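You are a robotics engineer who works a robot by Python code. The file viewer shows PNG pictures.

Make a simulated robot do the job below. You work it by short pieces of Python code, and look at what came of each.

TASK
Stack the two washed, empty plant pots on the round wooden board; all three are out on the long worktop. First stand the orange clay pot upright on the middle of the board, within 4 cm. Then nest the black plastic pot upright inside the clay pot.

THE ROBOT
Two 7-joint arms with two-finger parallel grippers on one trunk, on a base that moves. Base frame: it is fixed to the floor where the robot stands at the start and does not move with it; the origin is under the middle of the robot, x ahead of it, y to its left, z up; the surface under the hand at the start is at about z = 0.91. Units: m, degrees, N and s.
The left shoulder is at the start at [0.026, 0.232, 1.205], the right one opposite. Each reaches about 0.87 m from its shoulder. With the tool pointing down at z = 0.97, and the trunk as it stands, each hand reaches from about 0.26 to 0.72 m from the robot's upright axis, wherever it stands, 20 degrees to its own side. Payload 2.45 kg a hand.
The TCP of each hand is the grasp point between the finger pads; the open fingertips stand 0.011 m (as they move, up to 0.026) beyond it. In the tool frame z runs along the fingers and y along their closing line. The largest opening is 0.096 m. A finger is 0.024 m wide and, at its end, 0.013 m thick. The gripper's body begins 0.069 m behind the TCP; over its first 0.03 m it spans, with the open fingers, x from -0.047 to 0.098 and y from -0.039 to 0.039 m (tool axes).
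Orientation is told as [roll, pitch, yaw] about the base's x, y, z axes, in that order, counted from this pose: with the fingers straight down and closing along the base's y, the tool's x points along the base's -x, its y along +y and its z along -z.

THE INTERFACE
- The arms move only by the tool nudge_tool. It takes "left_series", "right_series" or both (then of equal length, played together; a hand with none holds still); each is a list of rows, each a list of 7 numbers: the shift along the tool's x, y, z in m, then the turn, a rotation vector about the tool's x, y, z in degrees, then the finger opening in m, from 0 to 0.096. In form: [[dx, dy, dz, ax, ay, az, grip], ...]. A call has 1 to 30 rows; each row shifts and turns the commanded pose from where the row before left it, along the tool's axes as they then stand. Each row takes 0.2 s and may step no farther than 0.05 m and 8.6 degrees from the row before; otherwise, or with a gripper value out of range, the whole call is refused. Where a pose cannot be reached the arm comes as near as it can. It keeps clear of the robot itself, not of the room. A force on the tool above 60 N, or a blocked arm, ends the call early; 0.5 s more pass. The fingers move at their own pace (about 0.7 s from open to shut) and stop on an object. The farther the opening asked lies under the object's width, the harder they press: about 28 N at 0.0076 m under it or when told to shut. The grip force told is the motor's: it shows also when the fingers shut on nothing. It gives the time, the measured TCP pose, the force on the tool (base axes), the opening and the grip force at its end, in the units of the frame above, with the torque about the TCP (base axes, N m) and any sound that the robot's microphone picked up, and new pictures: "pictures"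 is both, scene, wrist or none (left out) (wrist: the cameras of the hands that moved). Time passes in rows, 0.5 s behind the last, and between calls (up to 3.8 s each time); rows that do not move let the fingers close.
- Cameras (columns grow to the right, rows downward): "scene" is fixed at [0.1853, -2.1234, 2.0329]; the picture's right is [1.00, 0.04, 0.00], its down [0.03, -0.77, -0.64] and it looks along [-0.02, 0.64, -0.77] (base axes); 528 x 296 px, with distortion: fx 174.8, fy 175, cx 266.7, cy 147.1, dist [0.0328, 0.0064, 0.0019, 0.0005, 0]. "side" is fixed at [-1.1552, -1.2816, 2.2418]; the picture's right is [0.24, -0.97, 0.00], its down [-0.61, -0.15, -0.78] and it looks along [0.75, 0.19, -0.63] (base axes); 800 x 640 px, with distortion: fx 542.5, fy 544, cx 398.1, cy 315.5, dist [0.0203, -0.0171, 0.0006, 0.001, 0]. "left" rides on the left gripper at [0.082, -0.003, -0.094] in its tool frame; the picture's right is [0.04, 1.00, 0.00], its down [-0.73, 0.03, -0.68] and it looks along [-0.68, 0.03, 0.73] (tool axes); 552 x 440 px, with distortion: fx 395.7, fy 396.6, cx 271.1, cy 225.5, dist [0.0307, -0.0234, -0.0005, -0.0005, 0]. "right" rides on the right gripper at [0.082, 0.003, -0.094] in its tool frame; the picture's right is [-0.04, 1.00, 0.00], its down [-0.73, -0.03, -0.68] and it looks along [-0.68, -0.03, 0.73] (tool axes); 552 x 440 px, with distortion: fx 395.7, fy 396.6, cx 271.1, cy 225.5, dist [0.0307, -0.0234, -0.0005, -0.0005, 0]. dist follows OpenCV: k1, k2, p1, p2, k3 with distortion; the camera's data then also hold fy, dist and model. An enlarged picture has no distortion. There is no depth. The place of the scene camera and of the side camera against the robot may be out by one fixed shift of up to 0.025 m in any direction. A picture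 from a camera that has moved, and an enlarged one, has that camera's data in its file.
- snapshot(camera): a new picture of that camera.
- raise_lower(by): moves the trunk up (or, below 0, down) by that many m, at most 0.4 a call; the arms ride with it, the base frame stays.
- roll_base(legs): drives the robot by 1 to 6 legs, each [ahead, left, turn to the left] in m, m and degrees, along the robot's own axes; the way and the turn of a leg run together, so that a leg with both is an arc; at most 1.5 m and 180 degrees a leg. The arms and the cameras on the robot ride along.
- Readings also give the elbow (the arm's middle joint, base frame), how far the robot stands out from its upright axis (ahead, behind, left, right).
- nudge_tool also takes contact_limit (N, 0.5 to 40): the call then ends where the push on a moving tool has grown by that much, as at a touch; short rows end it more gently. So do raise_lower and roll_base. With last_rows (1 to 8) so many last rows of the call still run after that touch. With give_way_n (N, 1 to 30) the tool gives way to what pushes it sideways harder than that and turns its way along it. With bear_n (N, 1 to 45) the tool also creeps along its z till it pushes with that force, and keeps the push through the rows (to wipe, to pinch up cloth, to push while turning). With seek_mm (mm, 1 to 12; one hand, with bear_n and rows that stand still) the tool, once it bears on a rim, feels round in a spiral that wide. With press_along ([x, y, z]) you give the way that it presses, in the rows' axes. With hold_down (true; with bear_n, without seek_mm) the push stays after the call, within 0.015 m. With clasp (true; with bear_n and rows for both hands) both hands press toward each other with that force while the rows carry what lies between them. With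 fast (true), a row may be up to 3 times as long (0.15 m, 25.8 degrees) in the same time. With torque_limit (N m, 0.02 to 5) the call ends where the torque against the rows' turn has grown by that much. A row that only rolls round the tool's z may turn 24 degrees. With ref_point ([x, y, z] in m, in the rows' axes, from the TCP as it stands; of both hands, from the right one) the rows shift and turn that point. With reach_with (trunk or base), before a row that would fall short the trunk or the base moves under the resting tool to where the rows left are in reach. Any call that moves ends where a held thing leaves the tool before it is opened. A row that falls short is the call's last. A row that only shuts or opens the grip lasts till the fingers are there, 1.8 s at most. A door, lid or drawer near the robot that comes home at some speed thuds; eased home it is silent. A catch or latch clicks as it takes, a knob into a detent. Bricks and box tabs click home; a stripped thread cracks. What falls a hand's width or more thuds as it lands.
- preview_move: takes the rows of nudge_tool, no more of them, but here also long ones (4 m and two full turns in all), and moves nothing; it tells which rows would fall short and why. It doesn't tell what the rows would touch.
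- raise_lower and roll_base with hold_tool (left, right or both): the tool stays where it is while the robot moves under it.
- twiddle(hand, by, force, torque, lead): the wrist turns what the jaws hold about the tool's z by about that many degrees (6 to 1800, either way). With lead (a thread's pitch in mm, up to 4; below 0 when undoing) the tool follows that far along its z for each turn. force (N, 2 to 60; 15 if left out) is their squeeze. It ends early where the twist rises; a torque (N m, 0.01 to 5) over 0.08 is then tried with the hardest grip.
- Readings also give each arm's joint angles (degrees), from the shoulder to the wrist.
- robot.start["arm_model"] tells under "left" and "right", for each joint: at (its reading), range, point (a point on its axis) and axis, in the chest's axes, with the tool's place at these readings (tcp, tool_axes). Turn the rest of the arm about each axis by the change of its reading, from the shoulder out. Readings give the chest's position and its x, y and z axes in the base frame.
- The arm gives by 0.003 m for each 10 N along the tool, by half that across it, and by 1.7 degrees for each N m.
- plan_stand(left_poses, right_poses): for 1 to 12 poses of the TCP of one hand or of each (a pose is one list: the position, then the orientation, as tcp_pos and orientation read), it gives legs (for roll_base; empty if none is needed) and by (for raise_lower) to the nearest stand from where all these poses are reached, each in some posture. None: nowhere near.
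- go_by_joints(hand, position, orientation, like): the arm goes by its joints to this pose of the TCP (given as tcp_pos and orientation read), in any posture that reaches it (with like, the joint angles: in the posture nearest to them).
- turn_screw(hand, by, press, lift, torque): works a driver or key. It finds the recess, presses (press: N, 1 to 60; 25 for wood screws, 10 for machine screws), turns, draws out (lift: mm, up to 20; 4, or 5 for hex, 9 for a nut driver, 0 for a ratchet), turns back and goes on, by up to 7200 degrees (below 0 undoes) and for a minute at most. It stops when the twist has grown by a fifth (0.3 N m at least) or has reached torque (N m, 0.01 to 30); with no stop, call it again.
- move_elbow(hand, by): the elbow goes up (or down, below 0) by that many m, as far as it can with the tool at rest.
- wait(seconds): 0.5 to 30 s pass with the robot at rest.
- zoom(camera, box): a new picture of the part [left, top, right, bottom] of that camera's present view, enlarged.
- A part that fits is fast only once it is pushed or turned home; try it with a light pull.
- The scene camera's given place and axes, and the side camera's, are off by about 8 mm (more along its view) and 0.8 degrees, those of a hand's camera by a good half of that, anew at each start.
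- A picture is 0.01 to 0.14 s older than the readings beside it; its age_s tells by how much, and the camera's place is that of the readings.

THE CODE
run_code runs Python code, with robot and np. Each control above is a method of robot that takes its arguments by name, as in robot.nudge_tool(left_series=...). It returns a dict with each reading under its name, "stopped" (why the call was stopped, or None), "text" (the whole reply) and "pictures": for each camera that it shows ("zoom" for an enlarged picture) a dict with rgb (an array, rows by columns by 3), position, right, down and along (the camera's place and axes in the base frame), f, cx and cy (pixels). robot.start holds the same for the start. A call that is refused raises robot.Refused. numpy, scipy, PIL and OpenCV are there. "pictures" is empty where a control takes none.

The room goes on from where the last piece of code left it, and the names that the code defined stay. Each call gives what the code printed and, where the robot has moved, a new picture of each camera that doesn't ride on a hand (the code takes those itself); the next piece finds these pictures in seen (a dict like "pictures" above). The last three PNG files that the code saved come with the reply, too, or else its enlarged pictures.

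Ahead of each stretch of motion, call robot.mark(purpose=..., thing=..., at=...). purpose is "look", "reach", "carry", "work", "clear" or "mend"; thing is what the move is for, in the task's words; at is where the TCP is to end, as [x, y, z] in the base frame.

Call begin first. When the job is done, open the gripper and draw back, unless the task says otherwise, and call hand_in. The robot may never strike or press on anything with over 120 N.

Request:
begin()

```text
The code runs in /workdir/runs/start0.
time_s: 0.0
left_tcp_pos: [0.2977, 0.2419, 1.3205]
left_orientation: [-0.1, 0.0, 0.0]
left_wrist_force: [-0.2, -0.3, 0.2]
left_torque: [-0.02, 0.02, -0.01]
left_finger_gap: 0.0959
left_gripper_force: 0.2
left_joint angles: [-2.5, 136.0, 43.7, 112.0, -33.8, 97.1, -133.4]
left_elbow: [0.0679, 0.456, 1.4631]
right_tcp_pos: [0.4414, -0.0952, 1.2954]
right_orientation: [0.0, 0.0, -0.1]
right_wrist_force: [0.3, -0.5, -0.2]
right_torque: [0.0, -0.02, -0.01]
right_finger_gap: 0.096
right_gripper_force: 0.2
right_joint angles: [118.4, 24.9, -76.2, 85.5, -65.5, 115.2, -110.8]
right_elbow: [0.3137, -0.3503, 1.3565]
trunk travel left (down, up): [-0.372, 0.195]
robot x, y, heading: [-0.0014, 0.003, -0.2]
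stands out: [0.491, 0.276, 0.538, 0.423]
chest position: [0.0099, 0.0015, 1.2044]
chest axes: [[0.9995, 0.0, -0.0327], [0.0, 1.0, -0.0009], [0.0327, 0.0009, 0.9995]]
at 0 s; pictures: scene, side
```

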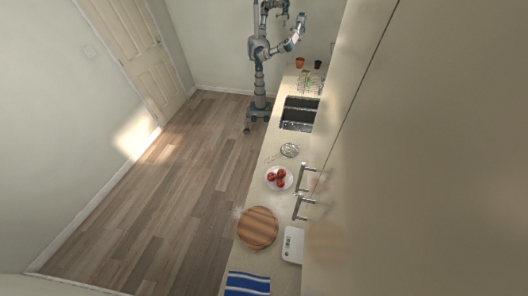

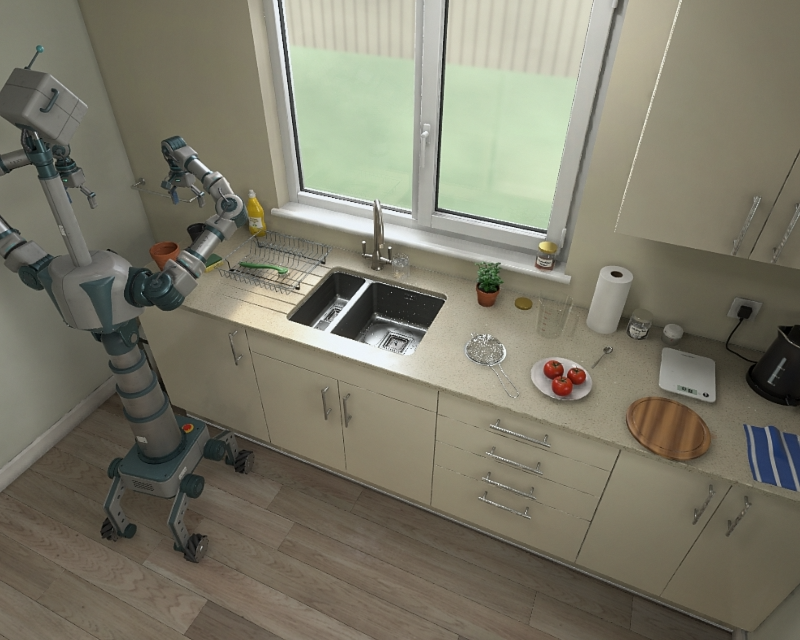

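```python
from PIL import Image
import cv2
print(robot.start.keys())
print(robot.start['arm_model'])
def save(p,name,scale=1):
    im=Image.fromarray(p['rgb'])
    if scale!=1: im=im.resize((int(im.width*scale),int(im.height*scale)),Image.LANCZOS)
    im.save(name)
P0=robot.start['pictures']
for k,v in P0.items(): print(k,{a:b for a,b in v.items() if a!='rgb'})
l=robot.snapshot(camera='left'); r=robot.snapshot(camera='right')
print(l['text'])
L0=l['pictures']['left']; R0=r['pictures']['right']
save(L0,'l0.png',1.5); save(R0,'r0.png',1.5)
z=robot.zoom(camera='side',box=[120,180,280,308]); Z1=z['pictures']['zoom']; save(Z1,'z1.png')
print({a:b for a,b in Z1.items() if a!='rgb'},Z1['rgb'].shape)
print({a:b for a,b in L0.items() if a!='rgb'})
```

```text
dict_keys(['stopped', 'text', 'time_s', 'left_tcp_pos', 'left_orientation', 'left_wrist_force', 'left_torque', 'left_finger_gap', 'left_gripper_force', 'left_joint angles', 'left_elbow', 'right_tcp_pos', 'right_orientation', 'right_wrist_force', 'right_torque', 'right_finger_gap', 'right_gripper_force', 'right_joint angles', 'right_elbow', 'trunk travel left (down, up)', 'robot x, y, heading', 'stands out', 'chest position', 'chest axes', 'pictures', 'arm_model'])
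{'left': {'at': [-2.49, 136.05, 43.7, 112.0, -33.82, 97.09, -133.38], 'range': [[-66.0, 170.0], [-23.0, 147.0], [-147.0, 147.0], [2.0, 144.0], [-164.0, 164.0], [-115.0, 115.0], [-172.0, 172.0]], 'point': [[0.0162, 0.1603, 0.0013], [0.0162, 0.2313, 0.0014], [0.0192, 0.3027, 0.0755], [0.0487, 0.4541, 0.2621], [0.1266, 0.3949, 0.3025], [0.2724, 0.2395, 0.3342], [0.2744, 0.2396, 0.2792]], 'axis': [[0.0, -1.0, -0.0009], [0.9992, 0.0001, -0.0403], [-0.029, -0.6934, -0.72], [0.67, 0.521, -0.5288], [-0.6769, 0.7212, -0.1471], [0.7263, 0.6869, 0.026], [-0.0353, -0.0005, 0.9994]], 'slides': [False, False, False, False, False, False, False], 'tcp': [0.2797, 0.2396, 0.1277], 'tool_axes': [[-0.9994, -0.0001, -0.0353], [-0.0001, 1.0, 0.0005], [0.0353, 0.0005, -0.9994]]}, 'right': {'at': [118.45, 24.88, -76.23, 85.48, -65.54, 115.17, -110.76], 'range': [[-66.0, 170.0], [-23.0, 147.0], [-147.0, 147.0], [2.0, 144.0], [-164.0, 164.0], [-115.0, 115.0], [-172.0, 172.0]], 'point': [[0.0162, -0.1625, 0.001], [0.0162, -0.2335, 0.001], [0.0982, -0.2768, 0.0457], [0.297, -0.3512, 0.1623], [0.3516, -0.2804, 0.219], [0.4176, -0.0984, 0.3134], [0.4196, -0.0983, 0.2585]], 'axis': [[0.0, -1.0, -0.0009], [0.4791, 0.0008, -0.8778], [0.7963, -0.4211, 0.4343], [-0.5532, -0.2167, 0.8044], [0.3066, 0.8448, 0.4384], [-0.9341, 0.3556, -0.032], [0.0351, 0.0024, -0.9994]], 'slides': [False, False, False, False, False, False, False], 'tcp': [0.4249, -0.0979, 0.107], 'tool_axes': [[-0.9994, 0.0012, -0.0351], [0.0011, 1.0, 0.0025], [0.0351, 0.0024, -0.9994]]}}
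scene {'position': array([ 0.1853, -2.1234,  2.0329]), 'right': array([0.9994, 0.036 , 0.    ]), 'down': array([ 0.0276, -0.7664, -0.6418]), 'along': array([-0.0231,  0.6414, -0.7669]), 'f': 174.8, 'cx': 266.7, 'cy': 147.1, 'fy': 175.0, 'dist': array([0.0328, 0.0064, 0.0019, 0.0005, 0.    ]), 'model': 'radial', 'age_s': 0.023}
right {'position': array([ 0.3609, -0.0905,  1.3885]), 'right': array([0.0424, 0.999 , 0.0019]), 'down': array([ 0.7343, -0.0325,  0.678 ]), 'along': array([ 0.6774, -0.0275, -0.735 ]), 'f': 395.7, 'cx': 271.1, 'cy': 225.5, 'fy': 396.6, 'dist': array([ 0.0307, -0.0234, -0.0005, -0.0005,  0.    ]), 'model': 'radial', 'age_s': 0.023}
left {'position': array([0.2151, 0.2399, 1.4133]), 'right': array([-3.990e-02,  9.992e-01, -9.000e-04]), 'down': array([0.7338, 0.0299, 0.6787]), 'along': array([ 0.6782,  0.0265, -0.7344]), 'f': 395.7, 'cx': 271.1, 'cy': 225.5, 'fy': 396.6, 'dist': array([ 0.0307, -0.0234, -0.0005, -0.0005,  0.    ]), 'model': 'radial', 'age_s': 0.023}
side {'position': array([-1.1552, -1.2816,  2.2418]), 'right': array([ 0.2385, -0.9711,  0.    ]), 'down': array([-0.6121, -0.1503, -0.7764]), 'along': array([ 0.754 ,  0.1852, -0.6302]), 'f': 542.5, 'cx': 398.1, 'cy': 315.5, 'fy': 544.0, 'dist': array([ 0.0203, -0.0171,  0.0006,  0.001 ,  0.    ]), 'model': 'radial', 'age_s': 0.042}
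taken
{'position': array([-1.1552, -1.2816,  2.2418]), 'right': array([ 0.2385, -0.9711,  0.    ]), 'down': array([-0.6121, -0.1503, -0.7764]), 'along': array([ 0.754 ,  0.1852, -0.6302]), 'f': 2722.2, 'cx': 1392.0, 'cy': 677.5, 'age_s': 0.042} (640, 800, 3)
{'position': array([0.2151, 0.2399, 1.4133]), 'right': array([-3.990e-02,  9.992e-01, -9.000e-04]), 'down': array([0.7338, 0.0299, 0.6787]), 'along': array([ 0.6782,  0.0265, -0.7344]), 'f': 395.7, 'cx': 271.1, 'cy': 225.5, 'fy': 396.6, 'dist': array([ 0.0307, -0.0234, -0.0005, -0.0005,  0.    ]), 'model': 'radial', 'age_s': 0.023}
at 0 s; pictures: l0.png, r0.png, z1.png
```

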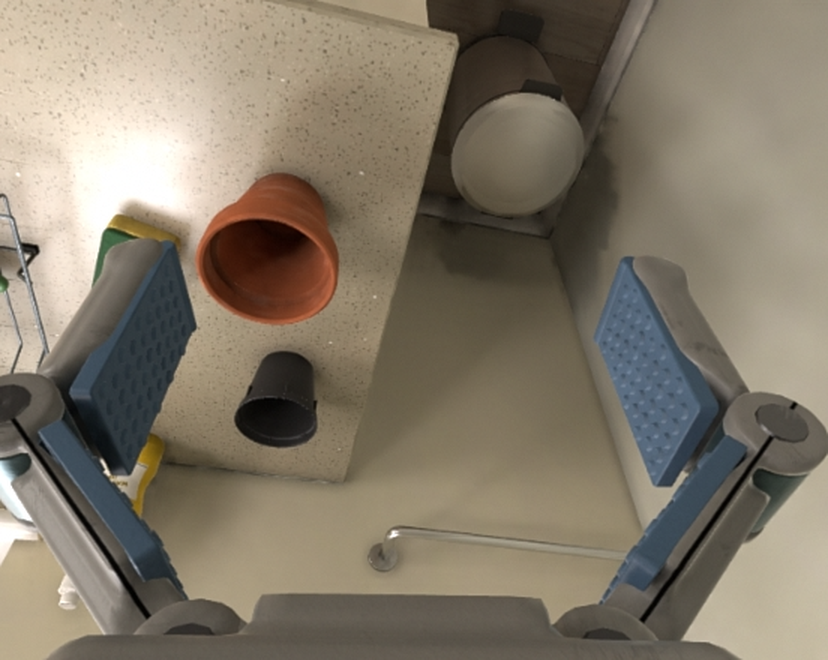

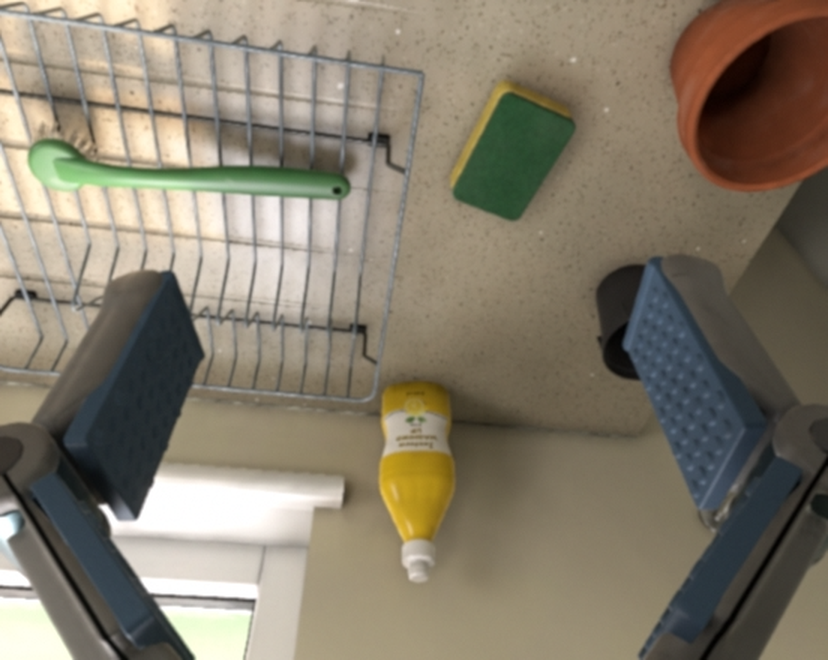

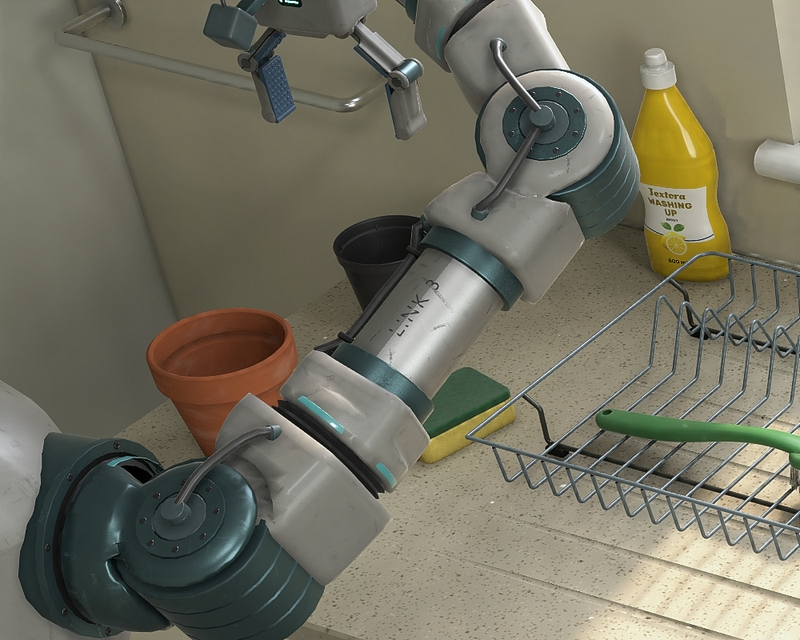

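```python
def Z(cam,box,name=None):
    p=robot.zoom(camera=cam,box=box)['pictures']['zoom']
    if name: save(p,name)
    return p
ZL=Z('left',[100,100,290,310],'zl.png')
ZS=Z('scene',[280,45,340,85],'zs.png')
ZB=Z('side',[600,370,740,482],'zb.png')
for p in (ZL,ZS,ZB): print({a:b for a,b in p.items() if a!='rgb'},p['rgb'].shape)
```

```text
{'position': array([0.2151, 0.2399, 1.4133]), 'right': array([-3.990e-02,  9.992e-01, -9.000e-04]), 'down': array([0.7338, 0.0299, 0.6787]), 'along': array([ 0.6782,  0.0265, -0.7344]), 'f': 838.4, 'cx': 436.1, 'cy': 264.3, 'age_s': 0.023} (443, 552, 3)
{'position': array([ 0.1853, -2.1234,  2.0329]), 'right': array([0.9994, 0.036 , 0.    ]), 'down': array([ 0.0276, -0.7664, -0.6418]), 'along': array([-0.0231,  0.6414, -0.7669]), 'f': 1310.3, 'cx': -57.5, 'cy': 757.5, 'age_s': 0.023} (296, 528, 3)
{'position': array([-1.1552, -1.2816,  2.2418]), 'right': array([ 0.2385, -0.9711,  0.    ]), 'down': array([-0.6121, -0.1503, -0.7764]), 'along': array([ 0.754 ,  0.1852, -0.6302]), 'f': 3120.2, 'cx': -1153.5, 'cy': -310.1, 'age_s': 0.042} (640, 800, 3)
at 0 s; pictures: zl.png, zs.png, zb.png
```

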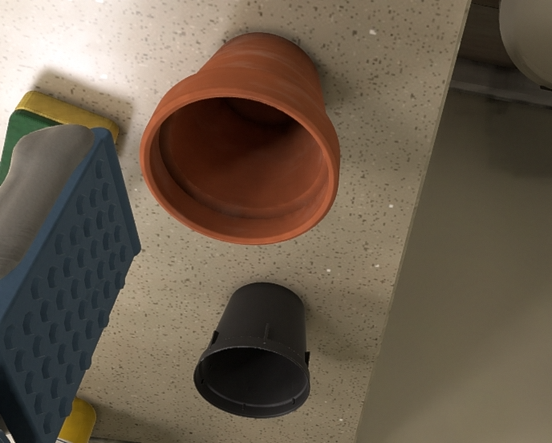

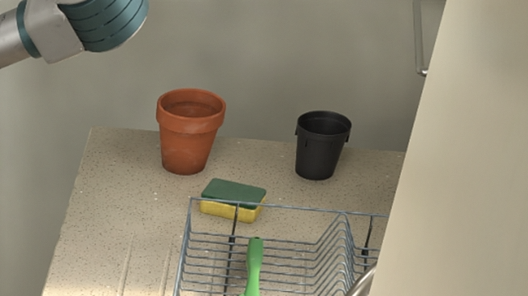

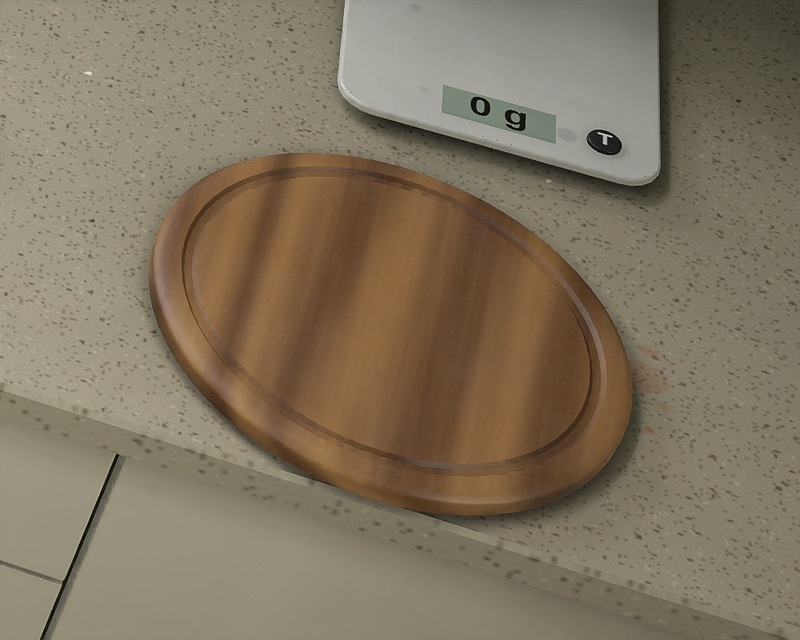

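```python
def ray(p,u,v):
    f=p['f']; fy=p.get('fy',f)
    if 'dist' in p and p['dist'] is not None:
        K=np.array([[f,0,p['cx']],[0,fy,p['cy']],[0,0,1.]])
        x,y=cv2.undistortPoints(np.array([[[u,v]]],float),K,np.array(p['dist'],float))[0,0]
    else: x,y=(u-p['cx'])/f,(v-p['cy'])/fy
    d=np.array(p['along'])+x*np.array(p['right'])+y*np.array(p['down'])
    return np.array(p['position']),d/np.linalg.norm(d)
def onz(p,u,v,z):
    o,d=ray(p,u,v); return o+d*(z-o[2])/d[2]
def proj(p,X):
    X=np.atleast_2d(X)-np.array(p['position'])
    c=np.stack([X@p['right'],X@p['down'],X@p['along']],1)
    x=c[:,0]/c[:,2]; y=c[:,1]/c[:,2]
    if 'dist' in p:
        k1,k2,p1,p2,k3=p['dist']; r2=x*x+y*y
        s=1+k1*r2+k2*r2**2+k3*r2**3
        x,y=x*s+2*p1*x*y+p2*(r2+2*x*x), y*s+p1*(r2+2*y*y)+2*p2*x*y
    return np.stack([p['f']*x+p['cx'],p.get('fy',p['f'])*y+p['cy']],1)
def tri(*obs):
    A=np.zeros((3,3));b=np.zeros(3);rs=[ray(*o) for o in obs]
    for o,d in rs:
        M=np.eye(3)-np.outer(d,d);A+=M;b+=M@o
    X=np.linalg.solve(A,b)
    return X,[float(np.linalg.norm(np.cross(X-o,d))) for o,d in rs]
np.set_printoptions(precision=4,suppress=True)
print('clay rim',tri((ZL,240,166),(ZS,191,102),(Z1,220,346)))
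print('black rim',tri((ZL,252,381),(ZS,324,123)))
print('board',onz(ZB,392,322,0.925),onz(P0['scene'],258,227,0.925), tri((ZB,392,322),(P0['scene'],258,227)))
print('counter corner',tri((L0,458/1.5,34/1.5),(ZS,91,128)))
print('counter edge',onz(ZB,0,384,.91),onz(ZB,800,628,.91),onz(ZS,91,128,.91),onz(ZS,42,296,.91),onz(L0,458/1.5,34/1.5,.91),onz(L0,346/1.5,481/1.5,.91))
ZLc=Z('left',[120,108,240,224],'zlc.png')
ZLb=Z('left',[145,228,225,304],'zlb.png')
ZSb=Z('scene',[290,53,326,73]); save(ZSb,'zsb.png',2)
```

```text
clay rim (array([0.5077, 0.1416, 1.0328]), [0.009214739993631179, 0.023908565796647054, 0.015537185783342494])
black rim (array([0.7329, 0.122 , 1.0167]), [0.018315380008521898, 0.01831538000852219])
board [ 0.0958 -1.8271  0.925 ] [ 0.1224 -1.8163  0.925 ] (array([ 0.1153, -1.8233,  0.9136]), [0.011773810929430244, 0.01177381092943051])
counter corner (array([0.358 , 0.2833, 0.9411]), [0.010320517706633102, 0.01032051770663311])
counter edge [ 0.0159 -1.6253  0.91  ] [-0.046  -2.0033  0.91  ] [0.3736 0.3588 0.91  ] [ 0.2747 -0.2256  0.91  ] [0.356  0.2853 0.91  ] [0.9705 0.1798 0.91  ]
at 0 s; pictures: zlc.png, zlb.png, zsb.png
```

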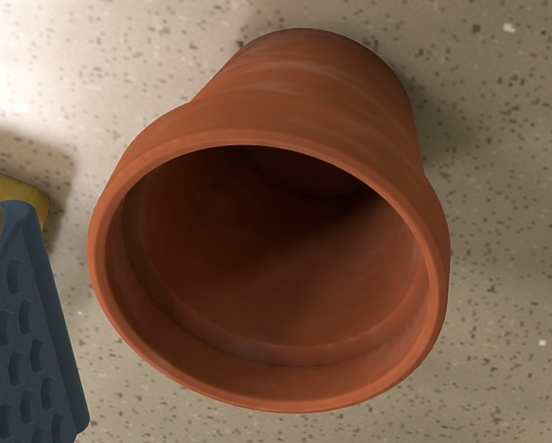

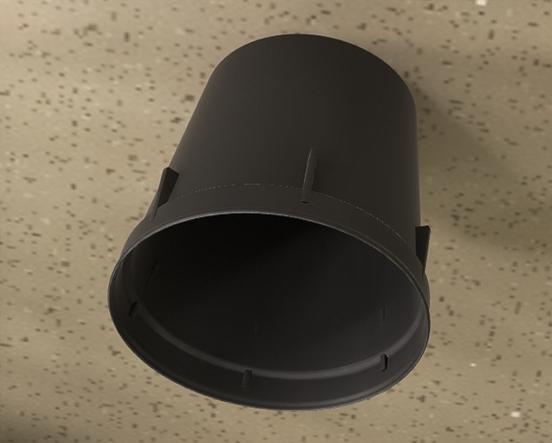

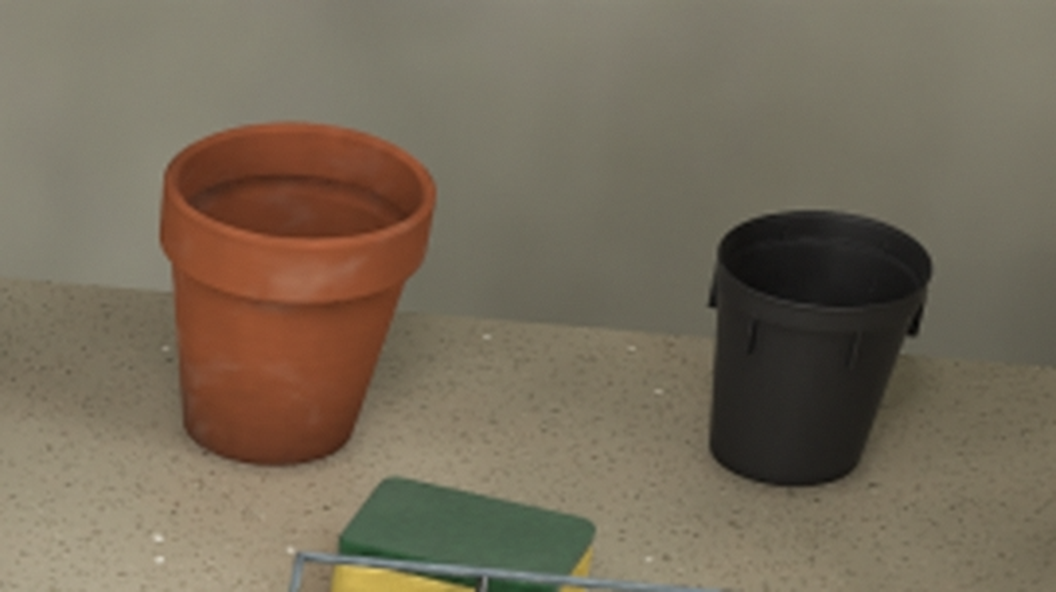

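```python
ZRc=Z('right',[410,0,552,140],'zrc.png')
ZRb=Z('right',[380,165,480,260],'zrb.png')
from scipy.optimize import least_squares
def circ(p,pts,z):
    Q=np.array([onz(p,u,v,z)[:2] for u,v in pts])
    A=np.c_[2*Q,np.ones(len(Q))]; s=np.linalg.lstsq(A,(Q**2).sum(1),rcond=None)[0]
    r=np.sqrt(s[2]+s[0]**2+s[1]**2)
    return s[:2],r,np.std(np.linalg.norm(Q-s[:2],axis=1))
clay_in=[(105,250),(115,203),(150,167),(200,148),(250,144),(300,151),(350,172),(400,215),(427,265),(428,300)]
clay_out=[(87,245),(97,295),(130,346),(200,394),(290,413),(360,398),(420,355),(445,305)]
clay_base=[(240,49),(265,34),(300,28),(340,35),(380,58),(405,90)]
blk_out=[(108,295),(122,258),(160,230),(210,214),(260,212),(320,222),(380,250),(420,292),(430,330),(412,372),(360,401),(300,410),(240,404),(180,384),(128,345)]
blk_base=[(217,67),(245,46),(295,34),(345,42),(390,67),(412,97)]
for z in (1.0,1.01,1.02,1.03,1.04):
    print(z,'clay in',circ(ZLc,clay_in,z),'out',circ(ZLc,clay_out,z)); print('   blk',circ(ZLb,blk_out,z))
for z in (.90,.91,.92): print(z,circ(ZLc,clay_base,z),circ(ZLb,blk_base,z))
print('sponge corner',tri((L0,107/1.5,228/1.5),(R0,506/1.5,93/1.5)))
print('rack corner',tri((L0,4/1.5,196/1.5),(R0,422/1.5,73/1.5)))
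print('counter back corner',tri((L0,346/1.5,481/1.5),(R0,640/1.5,436/1.5)))
print('bottle cap',tri((L0,68/1.5,604/1.5),(R0,418/1.5,577/1.5)))
```

```text
1.0 clay in (array([0.5255, 0.1322]), np.float64(0.053988389520229295), np.float64(0.00037381891736421567)) out (array([0.5248, 0.1316]), np.float64(0.05907142940357782), np.float64(0.000644383537299933))
   blk (array([0.7285, 0.1178]), np.float64(0.04401211209712838), np.float64(0.0004529574778707847))
1.01 clay in (array([0.518 , 0.1348]), np.float64(0.05268211346118646), np.float64(0.00036477418188481315)) out (array([0.5173, 0.1342]), np.float64(0.057642166654883094), np.float64(0.0006287923556570447))
   blk (array([0.7161, 0.1208]), np.float64(0.04294721705485793), np.float64(0.0004419979453793463))
1.02 clay in (array([0.5105, 0.1374]), np.float64(0.05137583740214081), np.float64(0.0003557294464054)) out (array([0.5098, 0.1369]), np.float64(0.056212903906185954), np.float64(0.0006132011740142039))
   blk (array([0.7036, 0.1237]), np.float64(0.04188232201258626), np.float64(0.00043103841288792065))
1.03 clay in (array([0.503, 0.14 ]), np.float64(0.05006956134309734), np.float64(0.0003466847109259879)) out (array([0.5023, 0.1395]), np.float64(0.05478364115749258), np.float64(0.0005976099923713298))
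   blk (array([0.6912, 0.1267]), np.float64(0.04081742697031534), np.float64(0.00042007888039650125))
1.04 clay in (array([0.4955, 0.1426]), np.float64(0.04876328528405983), np.float64(0.00033763997544656915)) out (array([0.4948, 0.1421]), np.float64(0.05335437840879713), np.float64(0.0005820188107284477))
   blk (array([0.6788, 0.1296]), np.float64(0.03975253192804193), np.float64(0.0004091193479050908))
0.9 (array([0.5221, 0.1331]), np.float64(0.03782759315716787), np.float64(5.356156107329908e-05)) (array([0.7485, 0.1126]), np.float64(0.03276874569451257), np.float64(0.00013208771430588535))
0.91 (array([0.5161, 0.1352]), np.float64(0.03709064413793435), np.float64(5.251808628131015e-05)) (array([0.7381, 0.1151]), np.float64(0.03213035205153914), np.float64(0.0001295144099164914))
0.92 (array([0.5101, 0.1373]), np.float64(0.03635369511871284), np.float64(5.14746114892949e-05)) (array([0.7277, 0.1175]), np.float64(0.03149195840855852), np.float64(0.00012694110552711847))
sponge corner (array([ 0.5282, -0.024 ,  0.9401]), [0.0024381183457559174, 0.0024381183457559356])
rack corner (array([ 0.4958, -0.0886,  0.9609]), [0.010844997201372653, 0.01084499720137281])
counter back corner (array([0.9754, 0.1804, 0.9123]), [0.00469784011748895, 0.004697840117488515])
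bottle cap (array([ 0.8867, -0.1025,  1.1334]), [0.003702373513972633, 0.0037023735139724368])
at 0 s; pictures: zrc.png, zrb.png
```

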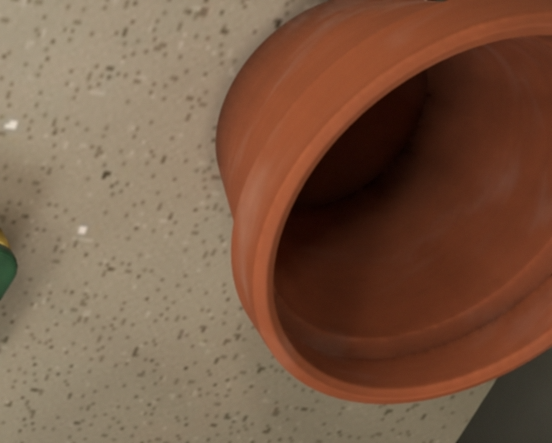

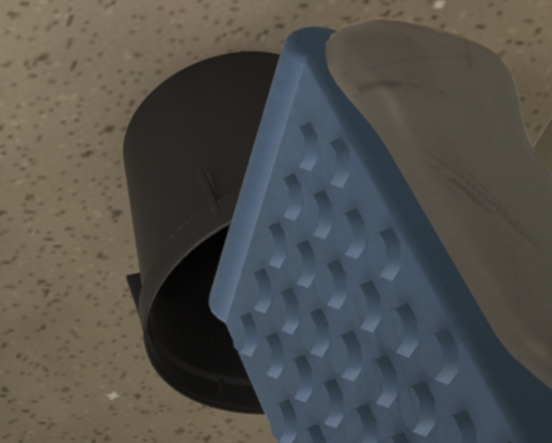

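```python
r_in=[(274,280),(285,222),(320,160),(370,108),(430,68),(500,42),(545,36),(285,335),(330,376),(390,391),(460,381),(530,349)]
for z in (1.0,1.01,1.02,1.03): print(z,circ(ZRc,r_in,z))
r_base=[(217,140),(228,92),(260,47),(300,17)]
print(circ(ZRc,r_base,.912))
print(circ(ZRb,[(124,140),(140,102),(185,66),(245,52),(275,53)],.912))
for z in (.98,.99,1.0):print(circ(ZRb,[(228,224),(185,254),(152,298),(143,335),(160,377),(205,403),(255,413)],z))
groove=[(182,265),(197,215),(250,177),(330,167),(420,183),(500,221),(570,283),(604,350),(600,410),(560,455),(480,475),(400,467),(310,434),(230,372),(193,315)]
for z in (.91,.92,.93): print(circ(ZB,groove,z))
ZB2=Z('scene',[215,200,305,255]); save(ZB2,'zb2.png',2)
ZF=Z('side',[60,380,340,600],'zf.png')
ZW=Z('scene',[170,0,370,140]); save(ZW,'zw.png',2)
print('left wall floor',onz(P0['side'],0,492,0),onz(P0['side'],115,395,0),onz(P0['scene'],197,89,0),onz(P0['scene'],250,96,0))
print('upper cab',onz(P0['side'],615,230,1.45),onz(P0['side'],800,267,1.45))
print('handle', tri((P0['side'],733,253),(P0['scene'],304,163)),tri((P0['side'],756,197),(P0['scene'],296,193)))
```

```text
1.0 (array([0.5272, 0.1517]), np.float64(0.05510784478714863), np.float64(0.00043894924184902545))
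1.01 (array([0.5229, 0.1454]), np.float64(0.05368936744385001), np.float64(0.0004276506770652767))
1.02 (array([0.5186, 0.1392]), np.float64(0.05227089010055272), np.float64(0.00041635211228151784))
1.03 (array([0.5144, 0.133 ]), np.float64(0.05085241275725216), np.float64(0.00040505354749775877))
(array([0.5189, 0.1387]), np.float64(0.03454111551106877), np.float64(6.0185710476231585e-05))
(array([0.7431, 0.1183]), np.float64(0.03179587148635321), np.float64(0.0002561730464049812))
(array([0.759 , 0.1254]), np.float64(0.045573003276878195), np.float64(0.0002862353149812026))
(array([0.7493, 0.1201]), np.float64(0.044457385081594934), np.float64(0.0002792283305263849))
(array([0.7396, 0.1148]), np.float64(0.043341766886338486), np.float64(0.0002722213460714646))
(array([ 0.1163, -1.8335]), np.float64(0.10769543119782007), np.float64(0.0007274546877830754))
(array([ 0.1067, -1.8293]), np.float64(0.10688678552130365), np.float64(0.0007219924961043034))
(array([ 0.0972, -1.8252]), np.float64(0.1060781398447973), np.float64(0.0007165303044254834))
left wall floor [-0.1819  0.8734  0.    ] [0.4765 0.7353 0.    ] [-1.3817  1.0997  0.    ] [-0.2582  0.8973  0.    ]
upper cab [ 0.3159 -1.5586  1.45  ] [ 0.2325 -2.0083  1.45  ]
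handle (array([ 0.2685, -1.8083,  1.4993]), [0.05953335008311129, 0.05953335008311157]) (array([ 0.2737, -1.8826,  1.5892]), [0.029594541140990124, 0.02959454114099023])
at 0 s; pictures: zb2.png, zf.png, zw.png
```

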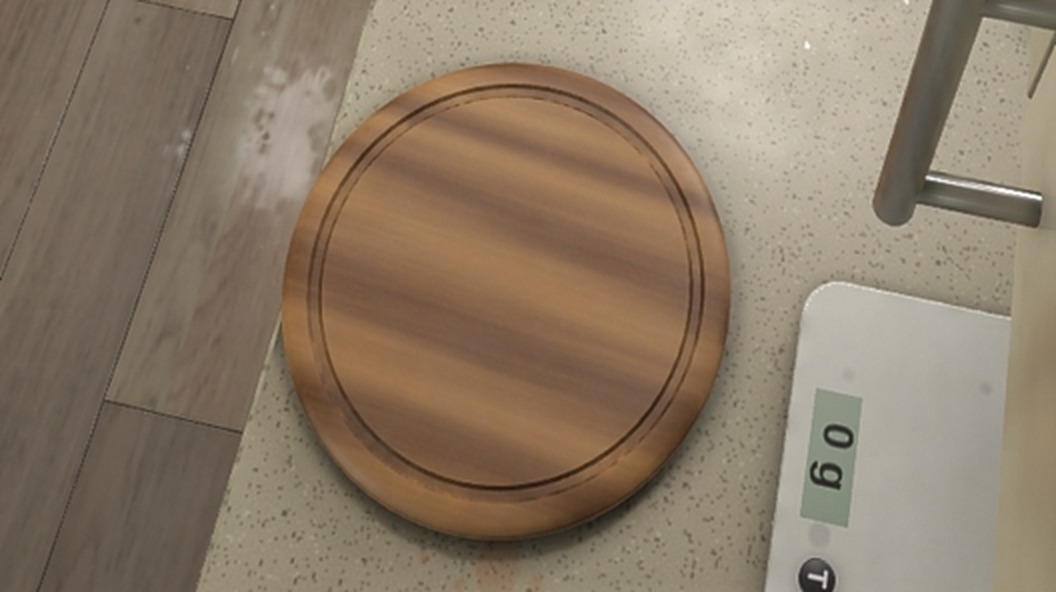

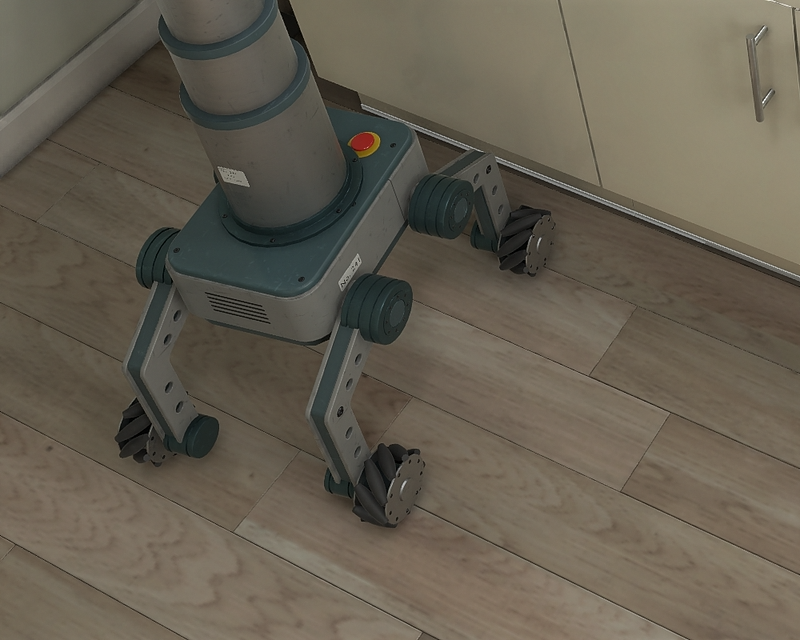

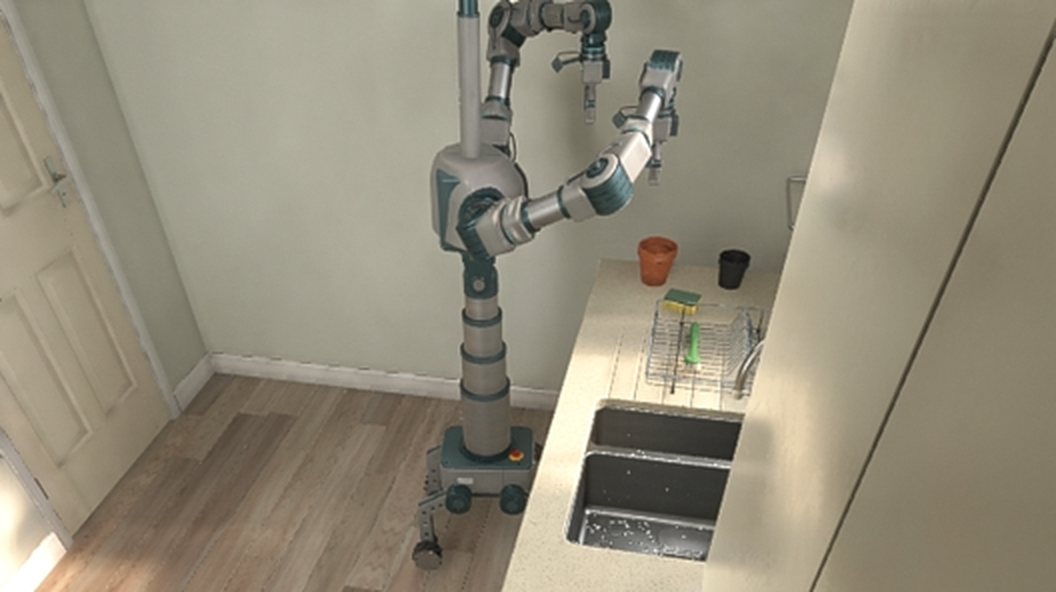

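```python
def ring(p,pts,c):
    def f(q): return [np.linalg.norm(onz(p,u,v,q[0])[:2]-c)-q[1] for u,v in pts]
    s=least_squares(f,[.97,.04]); return s.x,np.std(s.fun)
c=np.array([0.515,0.1356])
print('rim in',ring(ZLc,clay_in,c),'rim out',ring(ZLc,clay_out,c),'base',ring(ZLc,clay_base,c))
print('step',ring(ZLc,[(123,225),(135,280),(170,325),(230,358),(300,367),(360,354),(405,320)],c))
print('step in',ring(ZLc,[(140,230),(160,280),(200,320),(250,342),(300,347),(360,333),(400,300)],c))
print('bottom in',ring(ZLc,[(243,152),(265,178),(300,195),(330,198),(366,189)],c))
print('collar low',ring(ZLc,[(140,135),(165,113),(190,100),(260,89),(330,102),(424,174),(445,215)],c))
c=np.array([0.736,0.1156])
print('blk rim',ring(ZLb,blk_out,c),'base',ring(ZLb,blk_base,c))
print('blk collar',ring(ZLb,[(160,206),(200,190),(260,183),(330,196),(380,221),(410,248)],c))
for nm,(u,v) in {'ribL':(164,168),'ribR':(430,226),'ribM':(312,149)}.items():
    print(nm,[ (z,onz(ZLb,u,v,z)[:2]-c,round(float(np.linalg.norm(onz(ZLb,u,v,z)[:2]-c)),4)) for z in (.965,.97,.975)])
from scipy.spatial.transform import Rotation as Rot, Slerp
RB=np.diag([-1.,1,-1])
def Rm(o): return Rot.from_euler('xyz',o,degrees=True).as_matrix()@RB
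def ori(R): return Rot.from_matrix(R@RB.T).as_euler('xyz',degrees=True)
def rows_from(p0,R0_,poses):
    rows=[];p=np.array(p0,float);R=R0_
    for q,Q,g in poses:
        rows.append([*map(float,R.T@(q-p)),*map(float,Rot.from_matrix(R.T@Q).as_rotvec(degrees=True)),float(g)]);p=np.array(q);R=Q
    return rows
S=robot.start
for pos,o in [((.742,.161,.99),(0,0,0)),((.742,.161,.99),(0,-20,0)),((.742,.161,.99),(0,-28,0)),((.699,.124,.99),(0,0,80)),((.699,.124,.99),(0,0,-100))]:
    r=robot.preview_move(left_series=rows_from(S['left_tcp_pos'],Rm(S['left_orientation']),[(np.array(pos),Rm(o),.04)]))
    print(pos,o,r['text'])
for pos,o in [((.518,.083,1.0),(0,0,0)),((.541,.088,1.0),(0,0,25))]:
    r=robot.preview_move(right_series=rows_from(S['right_tcp_pos'],Rm(S['right_orientation']),[(np.array(pos),Rm(o),.04)]))
    print(pos,o,r['text'])
print(robot.plan_stand(left_poses=[[.742,.161,.99,0,0,0]],right_poses=[[.518,.083,1.0,0,0,0]])['text'])
ZG=Z('side',[150,130,230,215],'zg.png')
ZG2=Z('scene',[268,5,312,40]); save(ZG2,'zg2.png',2)
```

```text
rim in (array([1.0138, 0.0521]), np.float64(0.0003953827480286402)) rim out (array([1.0136, 0.057 ]), np.float64(0.000744071641111208)) base (array([0.9119, 0.037 ]), np.float64(5.23578666829577e-05))
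step (array([0.9994, 0.0491]), np.float64(0.0008485065343058571))
step in (array([0.9924, 0.0452]), np.float64(0.0005830464986594581))
bottom in (array([1.4133, 0.3175]), np.float64(1.2714765323659752e-11))
collar low (array([0.9881, 0.0559]), np.float64(0.0004254903373909337))
blk rim (array([0.9939, 0.0447]), np.float64(0.0005426156351274847)) base (array([0.9121, 0.032 ]), np.float64(0.00013141290700274298))
blk collar (array([0.983 , 0.0436]), np.float64(0.00011448535971184763))
ribL [(0.965, array([-0.029 , -0.0313]), 0.0427), (0.97, array([-0.0345, -0.0296]), 0.0455), (0.975, array([-0.04  , -0.0279]), 0.0487)]
ribR [(0.965, array([-0.0072,  0.0428]), 0.0434), (0.97, array([-0.0129,  0.0437]), 0.0455), (0.975, array([-0.0186,  0.0446]), 0.0483)]
ribM [(0.965, array([-0.0386,  0.0115]), 0.0403), (0.97, array([-0.044 ,  0.0128]), 0.0458), (0.975, array([-0.0494,  0.014 ]), 0.0514)]
(0.742, 0.161, 0.99) (0, 0, 0) left hand would fall short: row 1 (row 1: joint 1, 2 at its end (1 is at the shoulder); short by 0.231 m and 0.0 degrees; no clear posture reaches the last pose from here; it does with the base 0.1 m ahead and 0.0 to the left and the trunk moved by -0.15; it does with the tool turned by [0.0, -30.0, 0.0] degrees about the base axes; with reach_with the robot looks for a place from which the rows are in reach)
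(0.742, 0.161, 0.99) (0, -20, 0) left hand would fall short: row 1 (row 1: joint 1, 2 at its end (1 is at the shoulder); short by 0.177 m and 6.0 degrees; another posture of the arm reaches the last pose; with reach_with the robot looks for a place from which the rows are in reach)
(0.742, 0.161, 0.99) (0, -28, 0) left hand would fall short: row 1 (row 1: joint 1, 2 at its end (1 is at the shoulder); short by 0.157 m and 8.0 degrees; another posture of the arm reaches the last pose; with reach_with the robot looks for a place from which the rows are in reach)
(0.699, 0.124, 0.99) (0, 0, 80) left hand would fall short: row 1 (row 1: joint 1, 2 at its end (1 is at the shoulder); short by 0.213 m and 32.0 degrees; no clear posture reaches the last pose from here; it does with the base 0.1 m ahead and 0.0 to the left; it does with the tool turned by [-5.0, -30.0, 0.0] degrees about the base axes; with reach_with the robot looks for a place from which the rows are in reach)
(0.699, 0.124, 0.99) (0, 0, -100) left hand would fall short: row 1 (row 1: joint 1, 7 at its end (1 is at the shoulder); short by 0.275 m and 52.0 degrees; no clear posture reaches the last pose from here; it does with the base 0.1 m ahead and 0.0 to the left; it does with the tool turned by [17.0, -25.0, 0.0] degrees about the base axes; with reach_with the robot looks for a place from which the rows are in reach)
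(0.518, 0.083, 1.0) (0, 0, 0) every row is in reach
(0.541, 0.088, 1.0) (0, 0, 25) every row is in reach
legs: [[0.15, 0.3, 0.0], [0.0, 0.0, -30.0]]
by: -0.1
at 0 s; pictures: scene, side, zg.png, zg2.png
```

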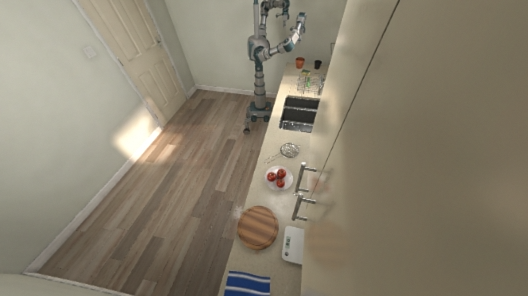

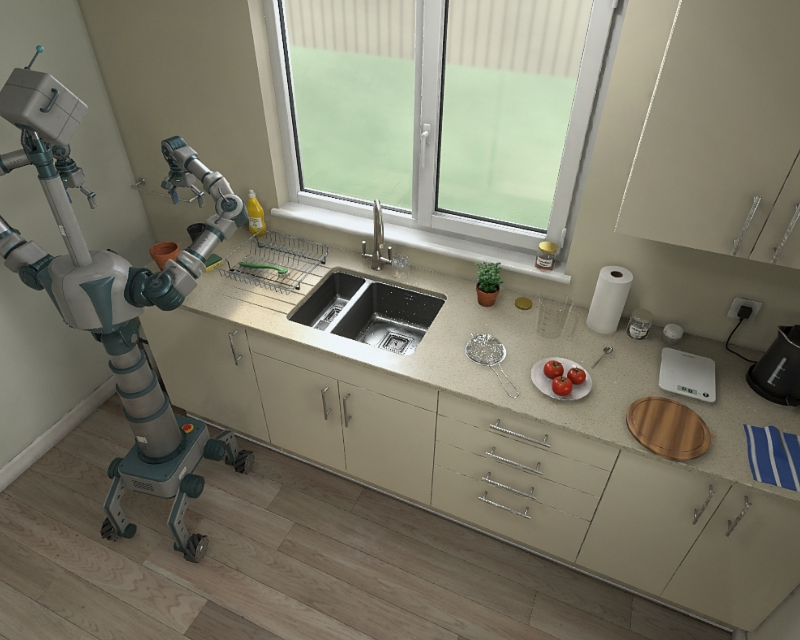

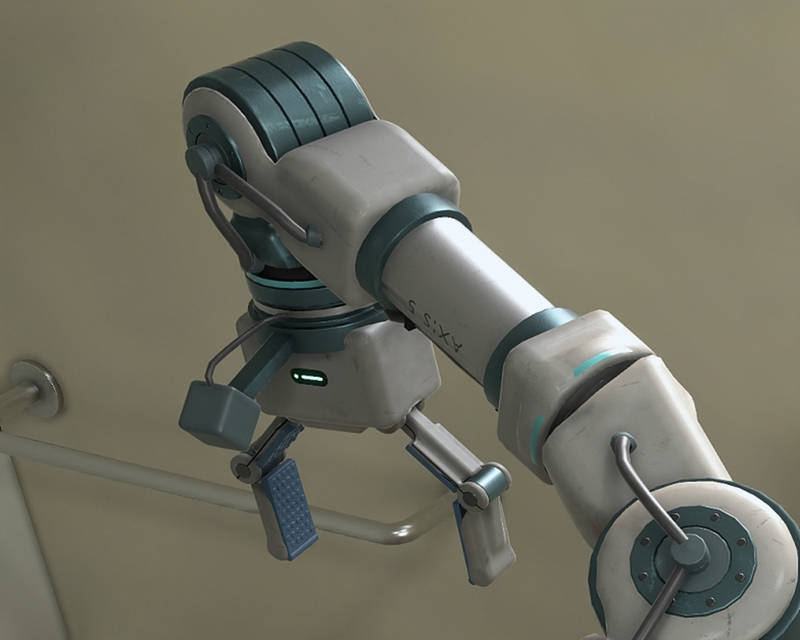

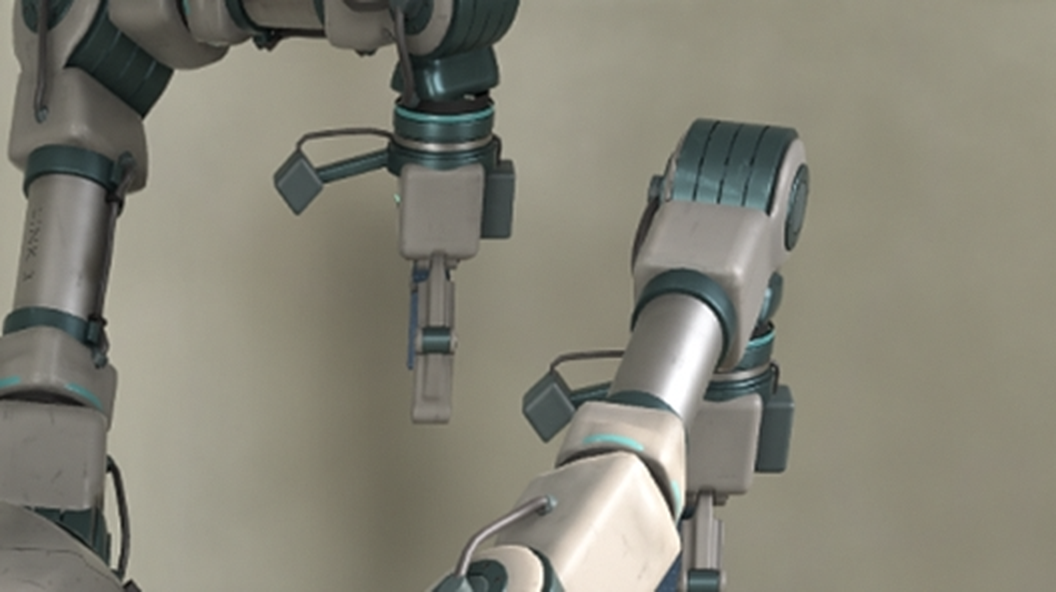

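```python
AM=S['arm_model']
def fk(h,q,st=S):
    m=AM[h];R=np.eye(3);t=np.zeros(3);pts=[]
    for i in range(7):
        p=np.array(m['point'][i]);a=np.array(m['axis'][i]);a=a/np.linalg.norm(a)
        pts.append(R@p+t)
        Ri=Rot.from_rotvec(a*np.radians(q[i]-m['at'][i])).as_matrix()
        t=R@(p-Ri@p)+t;R=R@Ri
    C=np.array(st['chest axes']).T;c=np.array(st['chest position'])
    return C@(R@np.array(m['tcp'])+t)+c, C@R@np.array(m['tool_axes']).T, np.array(pts)@C.T+c
print(fk('left',S['left_joint angles'])[:2],fk('right',S['right_joint angles'])[0])
print(fk('left',S['left_joint angles'])[2])
def ik(h,p,R,q0,st=S,w=1e-4):
    lo,hi=np.array(AM[h]['range']).T
    def f(q):
        a,B,_=fk(h,q,st); return np.r_[(a-p)*10,Rot.from_matrix(B@R.T).as_rotvec()*3,w*(q-q0)]
    s=least_squares(f,np.clip(q0,lo+1,hi-1),bounds=(lo,hi)); return s.x,np.linalg.norm(s.fun[:6])
def pinch(c,r,ztop,ang,depth,roll,pitch,side):
    # side=+1: tool +y points outward
    a=np.radians(ang); out=np.array([np.cos(a),np.sin(a),0])
    yaw=ang-90*side
    R=Rot.from_euler('z',yaw,degrees=True).as_matrix()@Rot.from_euler('x',-roll*side,degrees=True).as_matrix()@Rot.from_euler('y',-pitch,degrees=True).as_matrix()@RB
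    rim=np.array([c[0],c[1],ztop])+r*out
    return rim+R[:,2]*(depth-0.026),R
for ang,roll,pitch in [(134,6,10),(134,6,14),(164,7,0),(194,7,0),(74,6,25)]:
    p,R=pinch((.741,.117),.0435,.994,ang,.012,roll,pitch,1)
    print(ang,roll,pitch,p,ori(R))
    for q0 in ([100,20,60,40,60,90,-130],[100,20,-60,40,-60,90,-130],[100,20,130,40,-60,90,-130],[100,20,-130,40,-60,90,-130]):
        q,e=ik('left',p,R,np.array(q0,float)); print('   ',q.round(0),round(e,4),fk('left',q)[2][3])
    print('   ',robot.plan_stand(left_poses=[[*map(float,p),*map(float,ori(R))]])['text'].replace('\n',' '))
```

```text
(array([0.2936, 0.2413, 1.3226]), array([[-1.0001,  0.0002,  0.0021],
       [ 0.0002,  1.    , -0.0014],
       [-0.0021, -0.0014, -1.0001]])) [ 0.4379 -0.0964  1.2973]
[[0.0261 0.1618 1.205 ]
 [0.0261 0.2328 1.2051]
 [0.0316 0.3043 1.2789]
 [0.0672 0.4561 1.4642]
 [0.1464 0.3969 1.5021]
 [0.2931 0.2416 1.5293]
 [0.2933 0.2416 1.4742]]
134 6 10 [0.708  0.1476 1.0077] [-6.0919 -9.9447 45.0559]
    [  84.  -23.   61.   35.  115.   87. -143.] 0.0002 [0.3514 0.1231 1.1762]
    [  93.    8.  -92.   35.  -95.   81. -108.] 0.0 [0.37   0.2515 1.2102]
    [ 106.  -18.  147.   35.   35.   65. -137.] 0.0001 [0.3536 0.1433 1.2631]
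    [ 102.    5. -126.   35.  -62.   70. -111.] 0.0 [0.3677 0.238  1.2488]
    legs: [[0.0, 0.0, -30.0]] by: 0.0
134 6 14 [0.7074 0.147  1.0075] [ -6.1823 -13.9218  45.4929]
    [  77.  -23.   41.   41.  129.   90. -142.] 0.0001 [0.3449 0.117  1.1447]
    [  93.   10.  -93.   41.  -99.   80. -103.] 0.0 [0.3692 0.2635 1.2107]
    [ 109.  -21.  147.   41.   34.   59. -137.] 0.0001 [0.3459 0.1257 1.275 ]
    [ 104.    6. -128.   41.  -66.   67. -105.] 0.0 [0.3659 0.245  1.2601]
    legs: [[0.0, 0.0, -30.0]] by: 0.0
164 7 0 [0.6975 0.1295 1.0079] [-7.  0. 74.]
    [  92.  -22.   90.   29.   93.   84. -113.] 0.0 [0.3551 0.1308 1.2091]
    [ 92.   5. -90.  29. -91.  84. -82.] 0.0 [0.3706 0.2346 1.2092]
    [ 104.  -16.  147.   29.   39.   72. -107.] 0.0 [0.3578 0.1525 1.2518]
    [ 101.    3. -126.   29.  -55.   75.  -85.] 0.0 [0.3687 0.2245 1.2404]
    legs: [[0.0, 0.0, -30.0]] by: 0.0
194 7 0 [0.6971 0.1061 1.0079] [ -7.   0. 104.]
    [ 92. -13.  89.   2.  89.  84. -65.] 0.0069 [0.3676 0.1878 1.2099]
    [ 93.  -2. -92.  21. -92.  85. -53.] 0.0 [0.3682 0.1929 1.2102]
    [101. -17. 147.  21.  33.  75. -70.] 0.0 [0.3585 0.147  1.2334]
    [  99.   -4. -129.   21.  -55.   78.  -55.] 0.0 [0.3666 0.1862 1.2282]
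    legs: [[0.0, 0.0, -30.0]] by: 0.0
74 6 25 [0.7477 0.1617 1.0066] [ -6.615  -24.8537 -13.2095]
    [  90.   -9.   15.    2.  164.   67. -172.] 0.8973 [0.3672 0.1884 1.224 ]
    [  90.   16.  -88.   39.  -90.   64. -172.] 0.0188 [0.3638 0.3001 1.1953]
    [  92.   -9.  147.    2.   32.   65. -172.] 0.9082 [0.3675 0.1948 1.1793]
    [  90.   16.  -88.   39.  -90.   64. -172.] 0.0188 [0.3638 0.3002 1.1958]
    legs: [[0.0, 0.0, -30.0]] by: 0.0
at 0 s; pictures: scene, side
```

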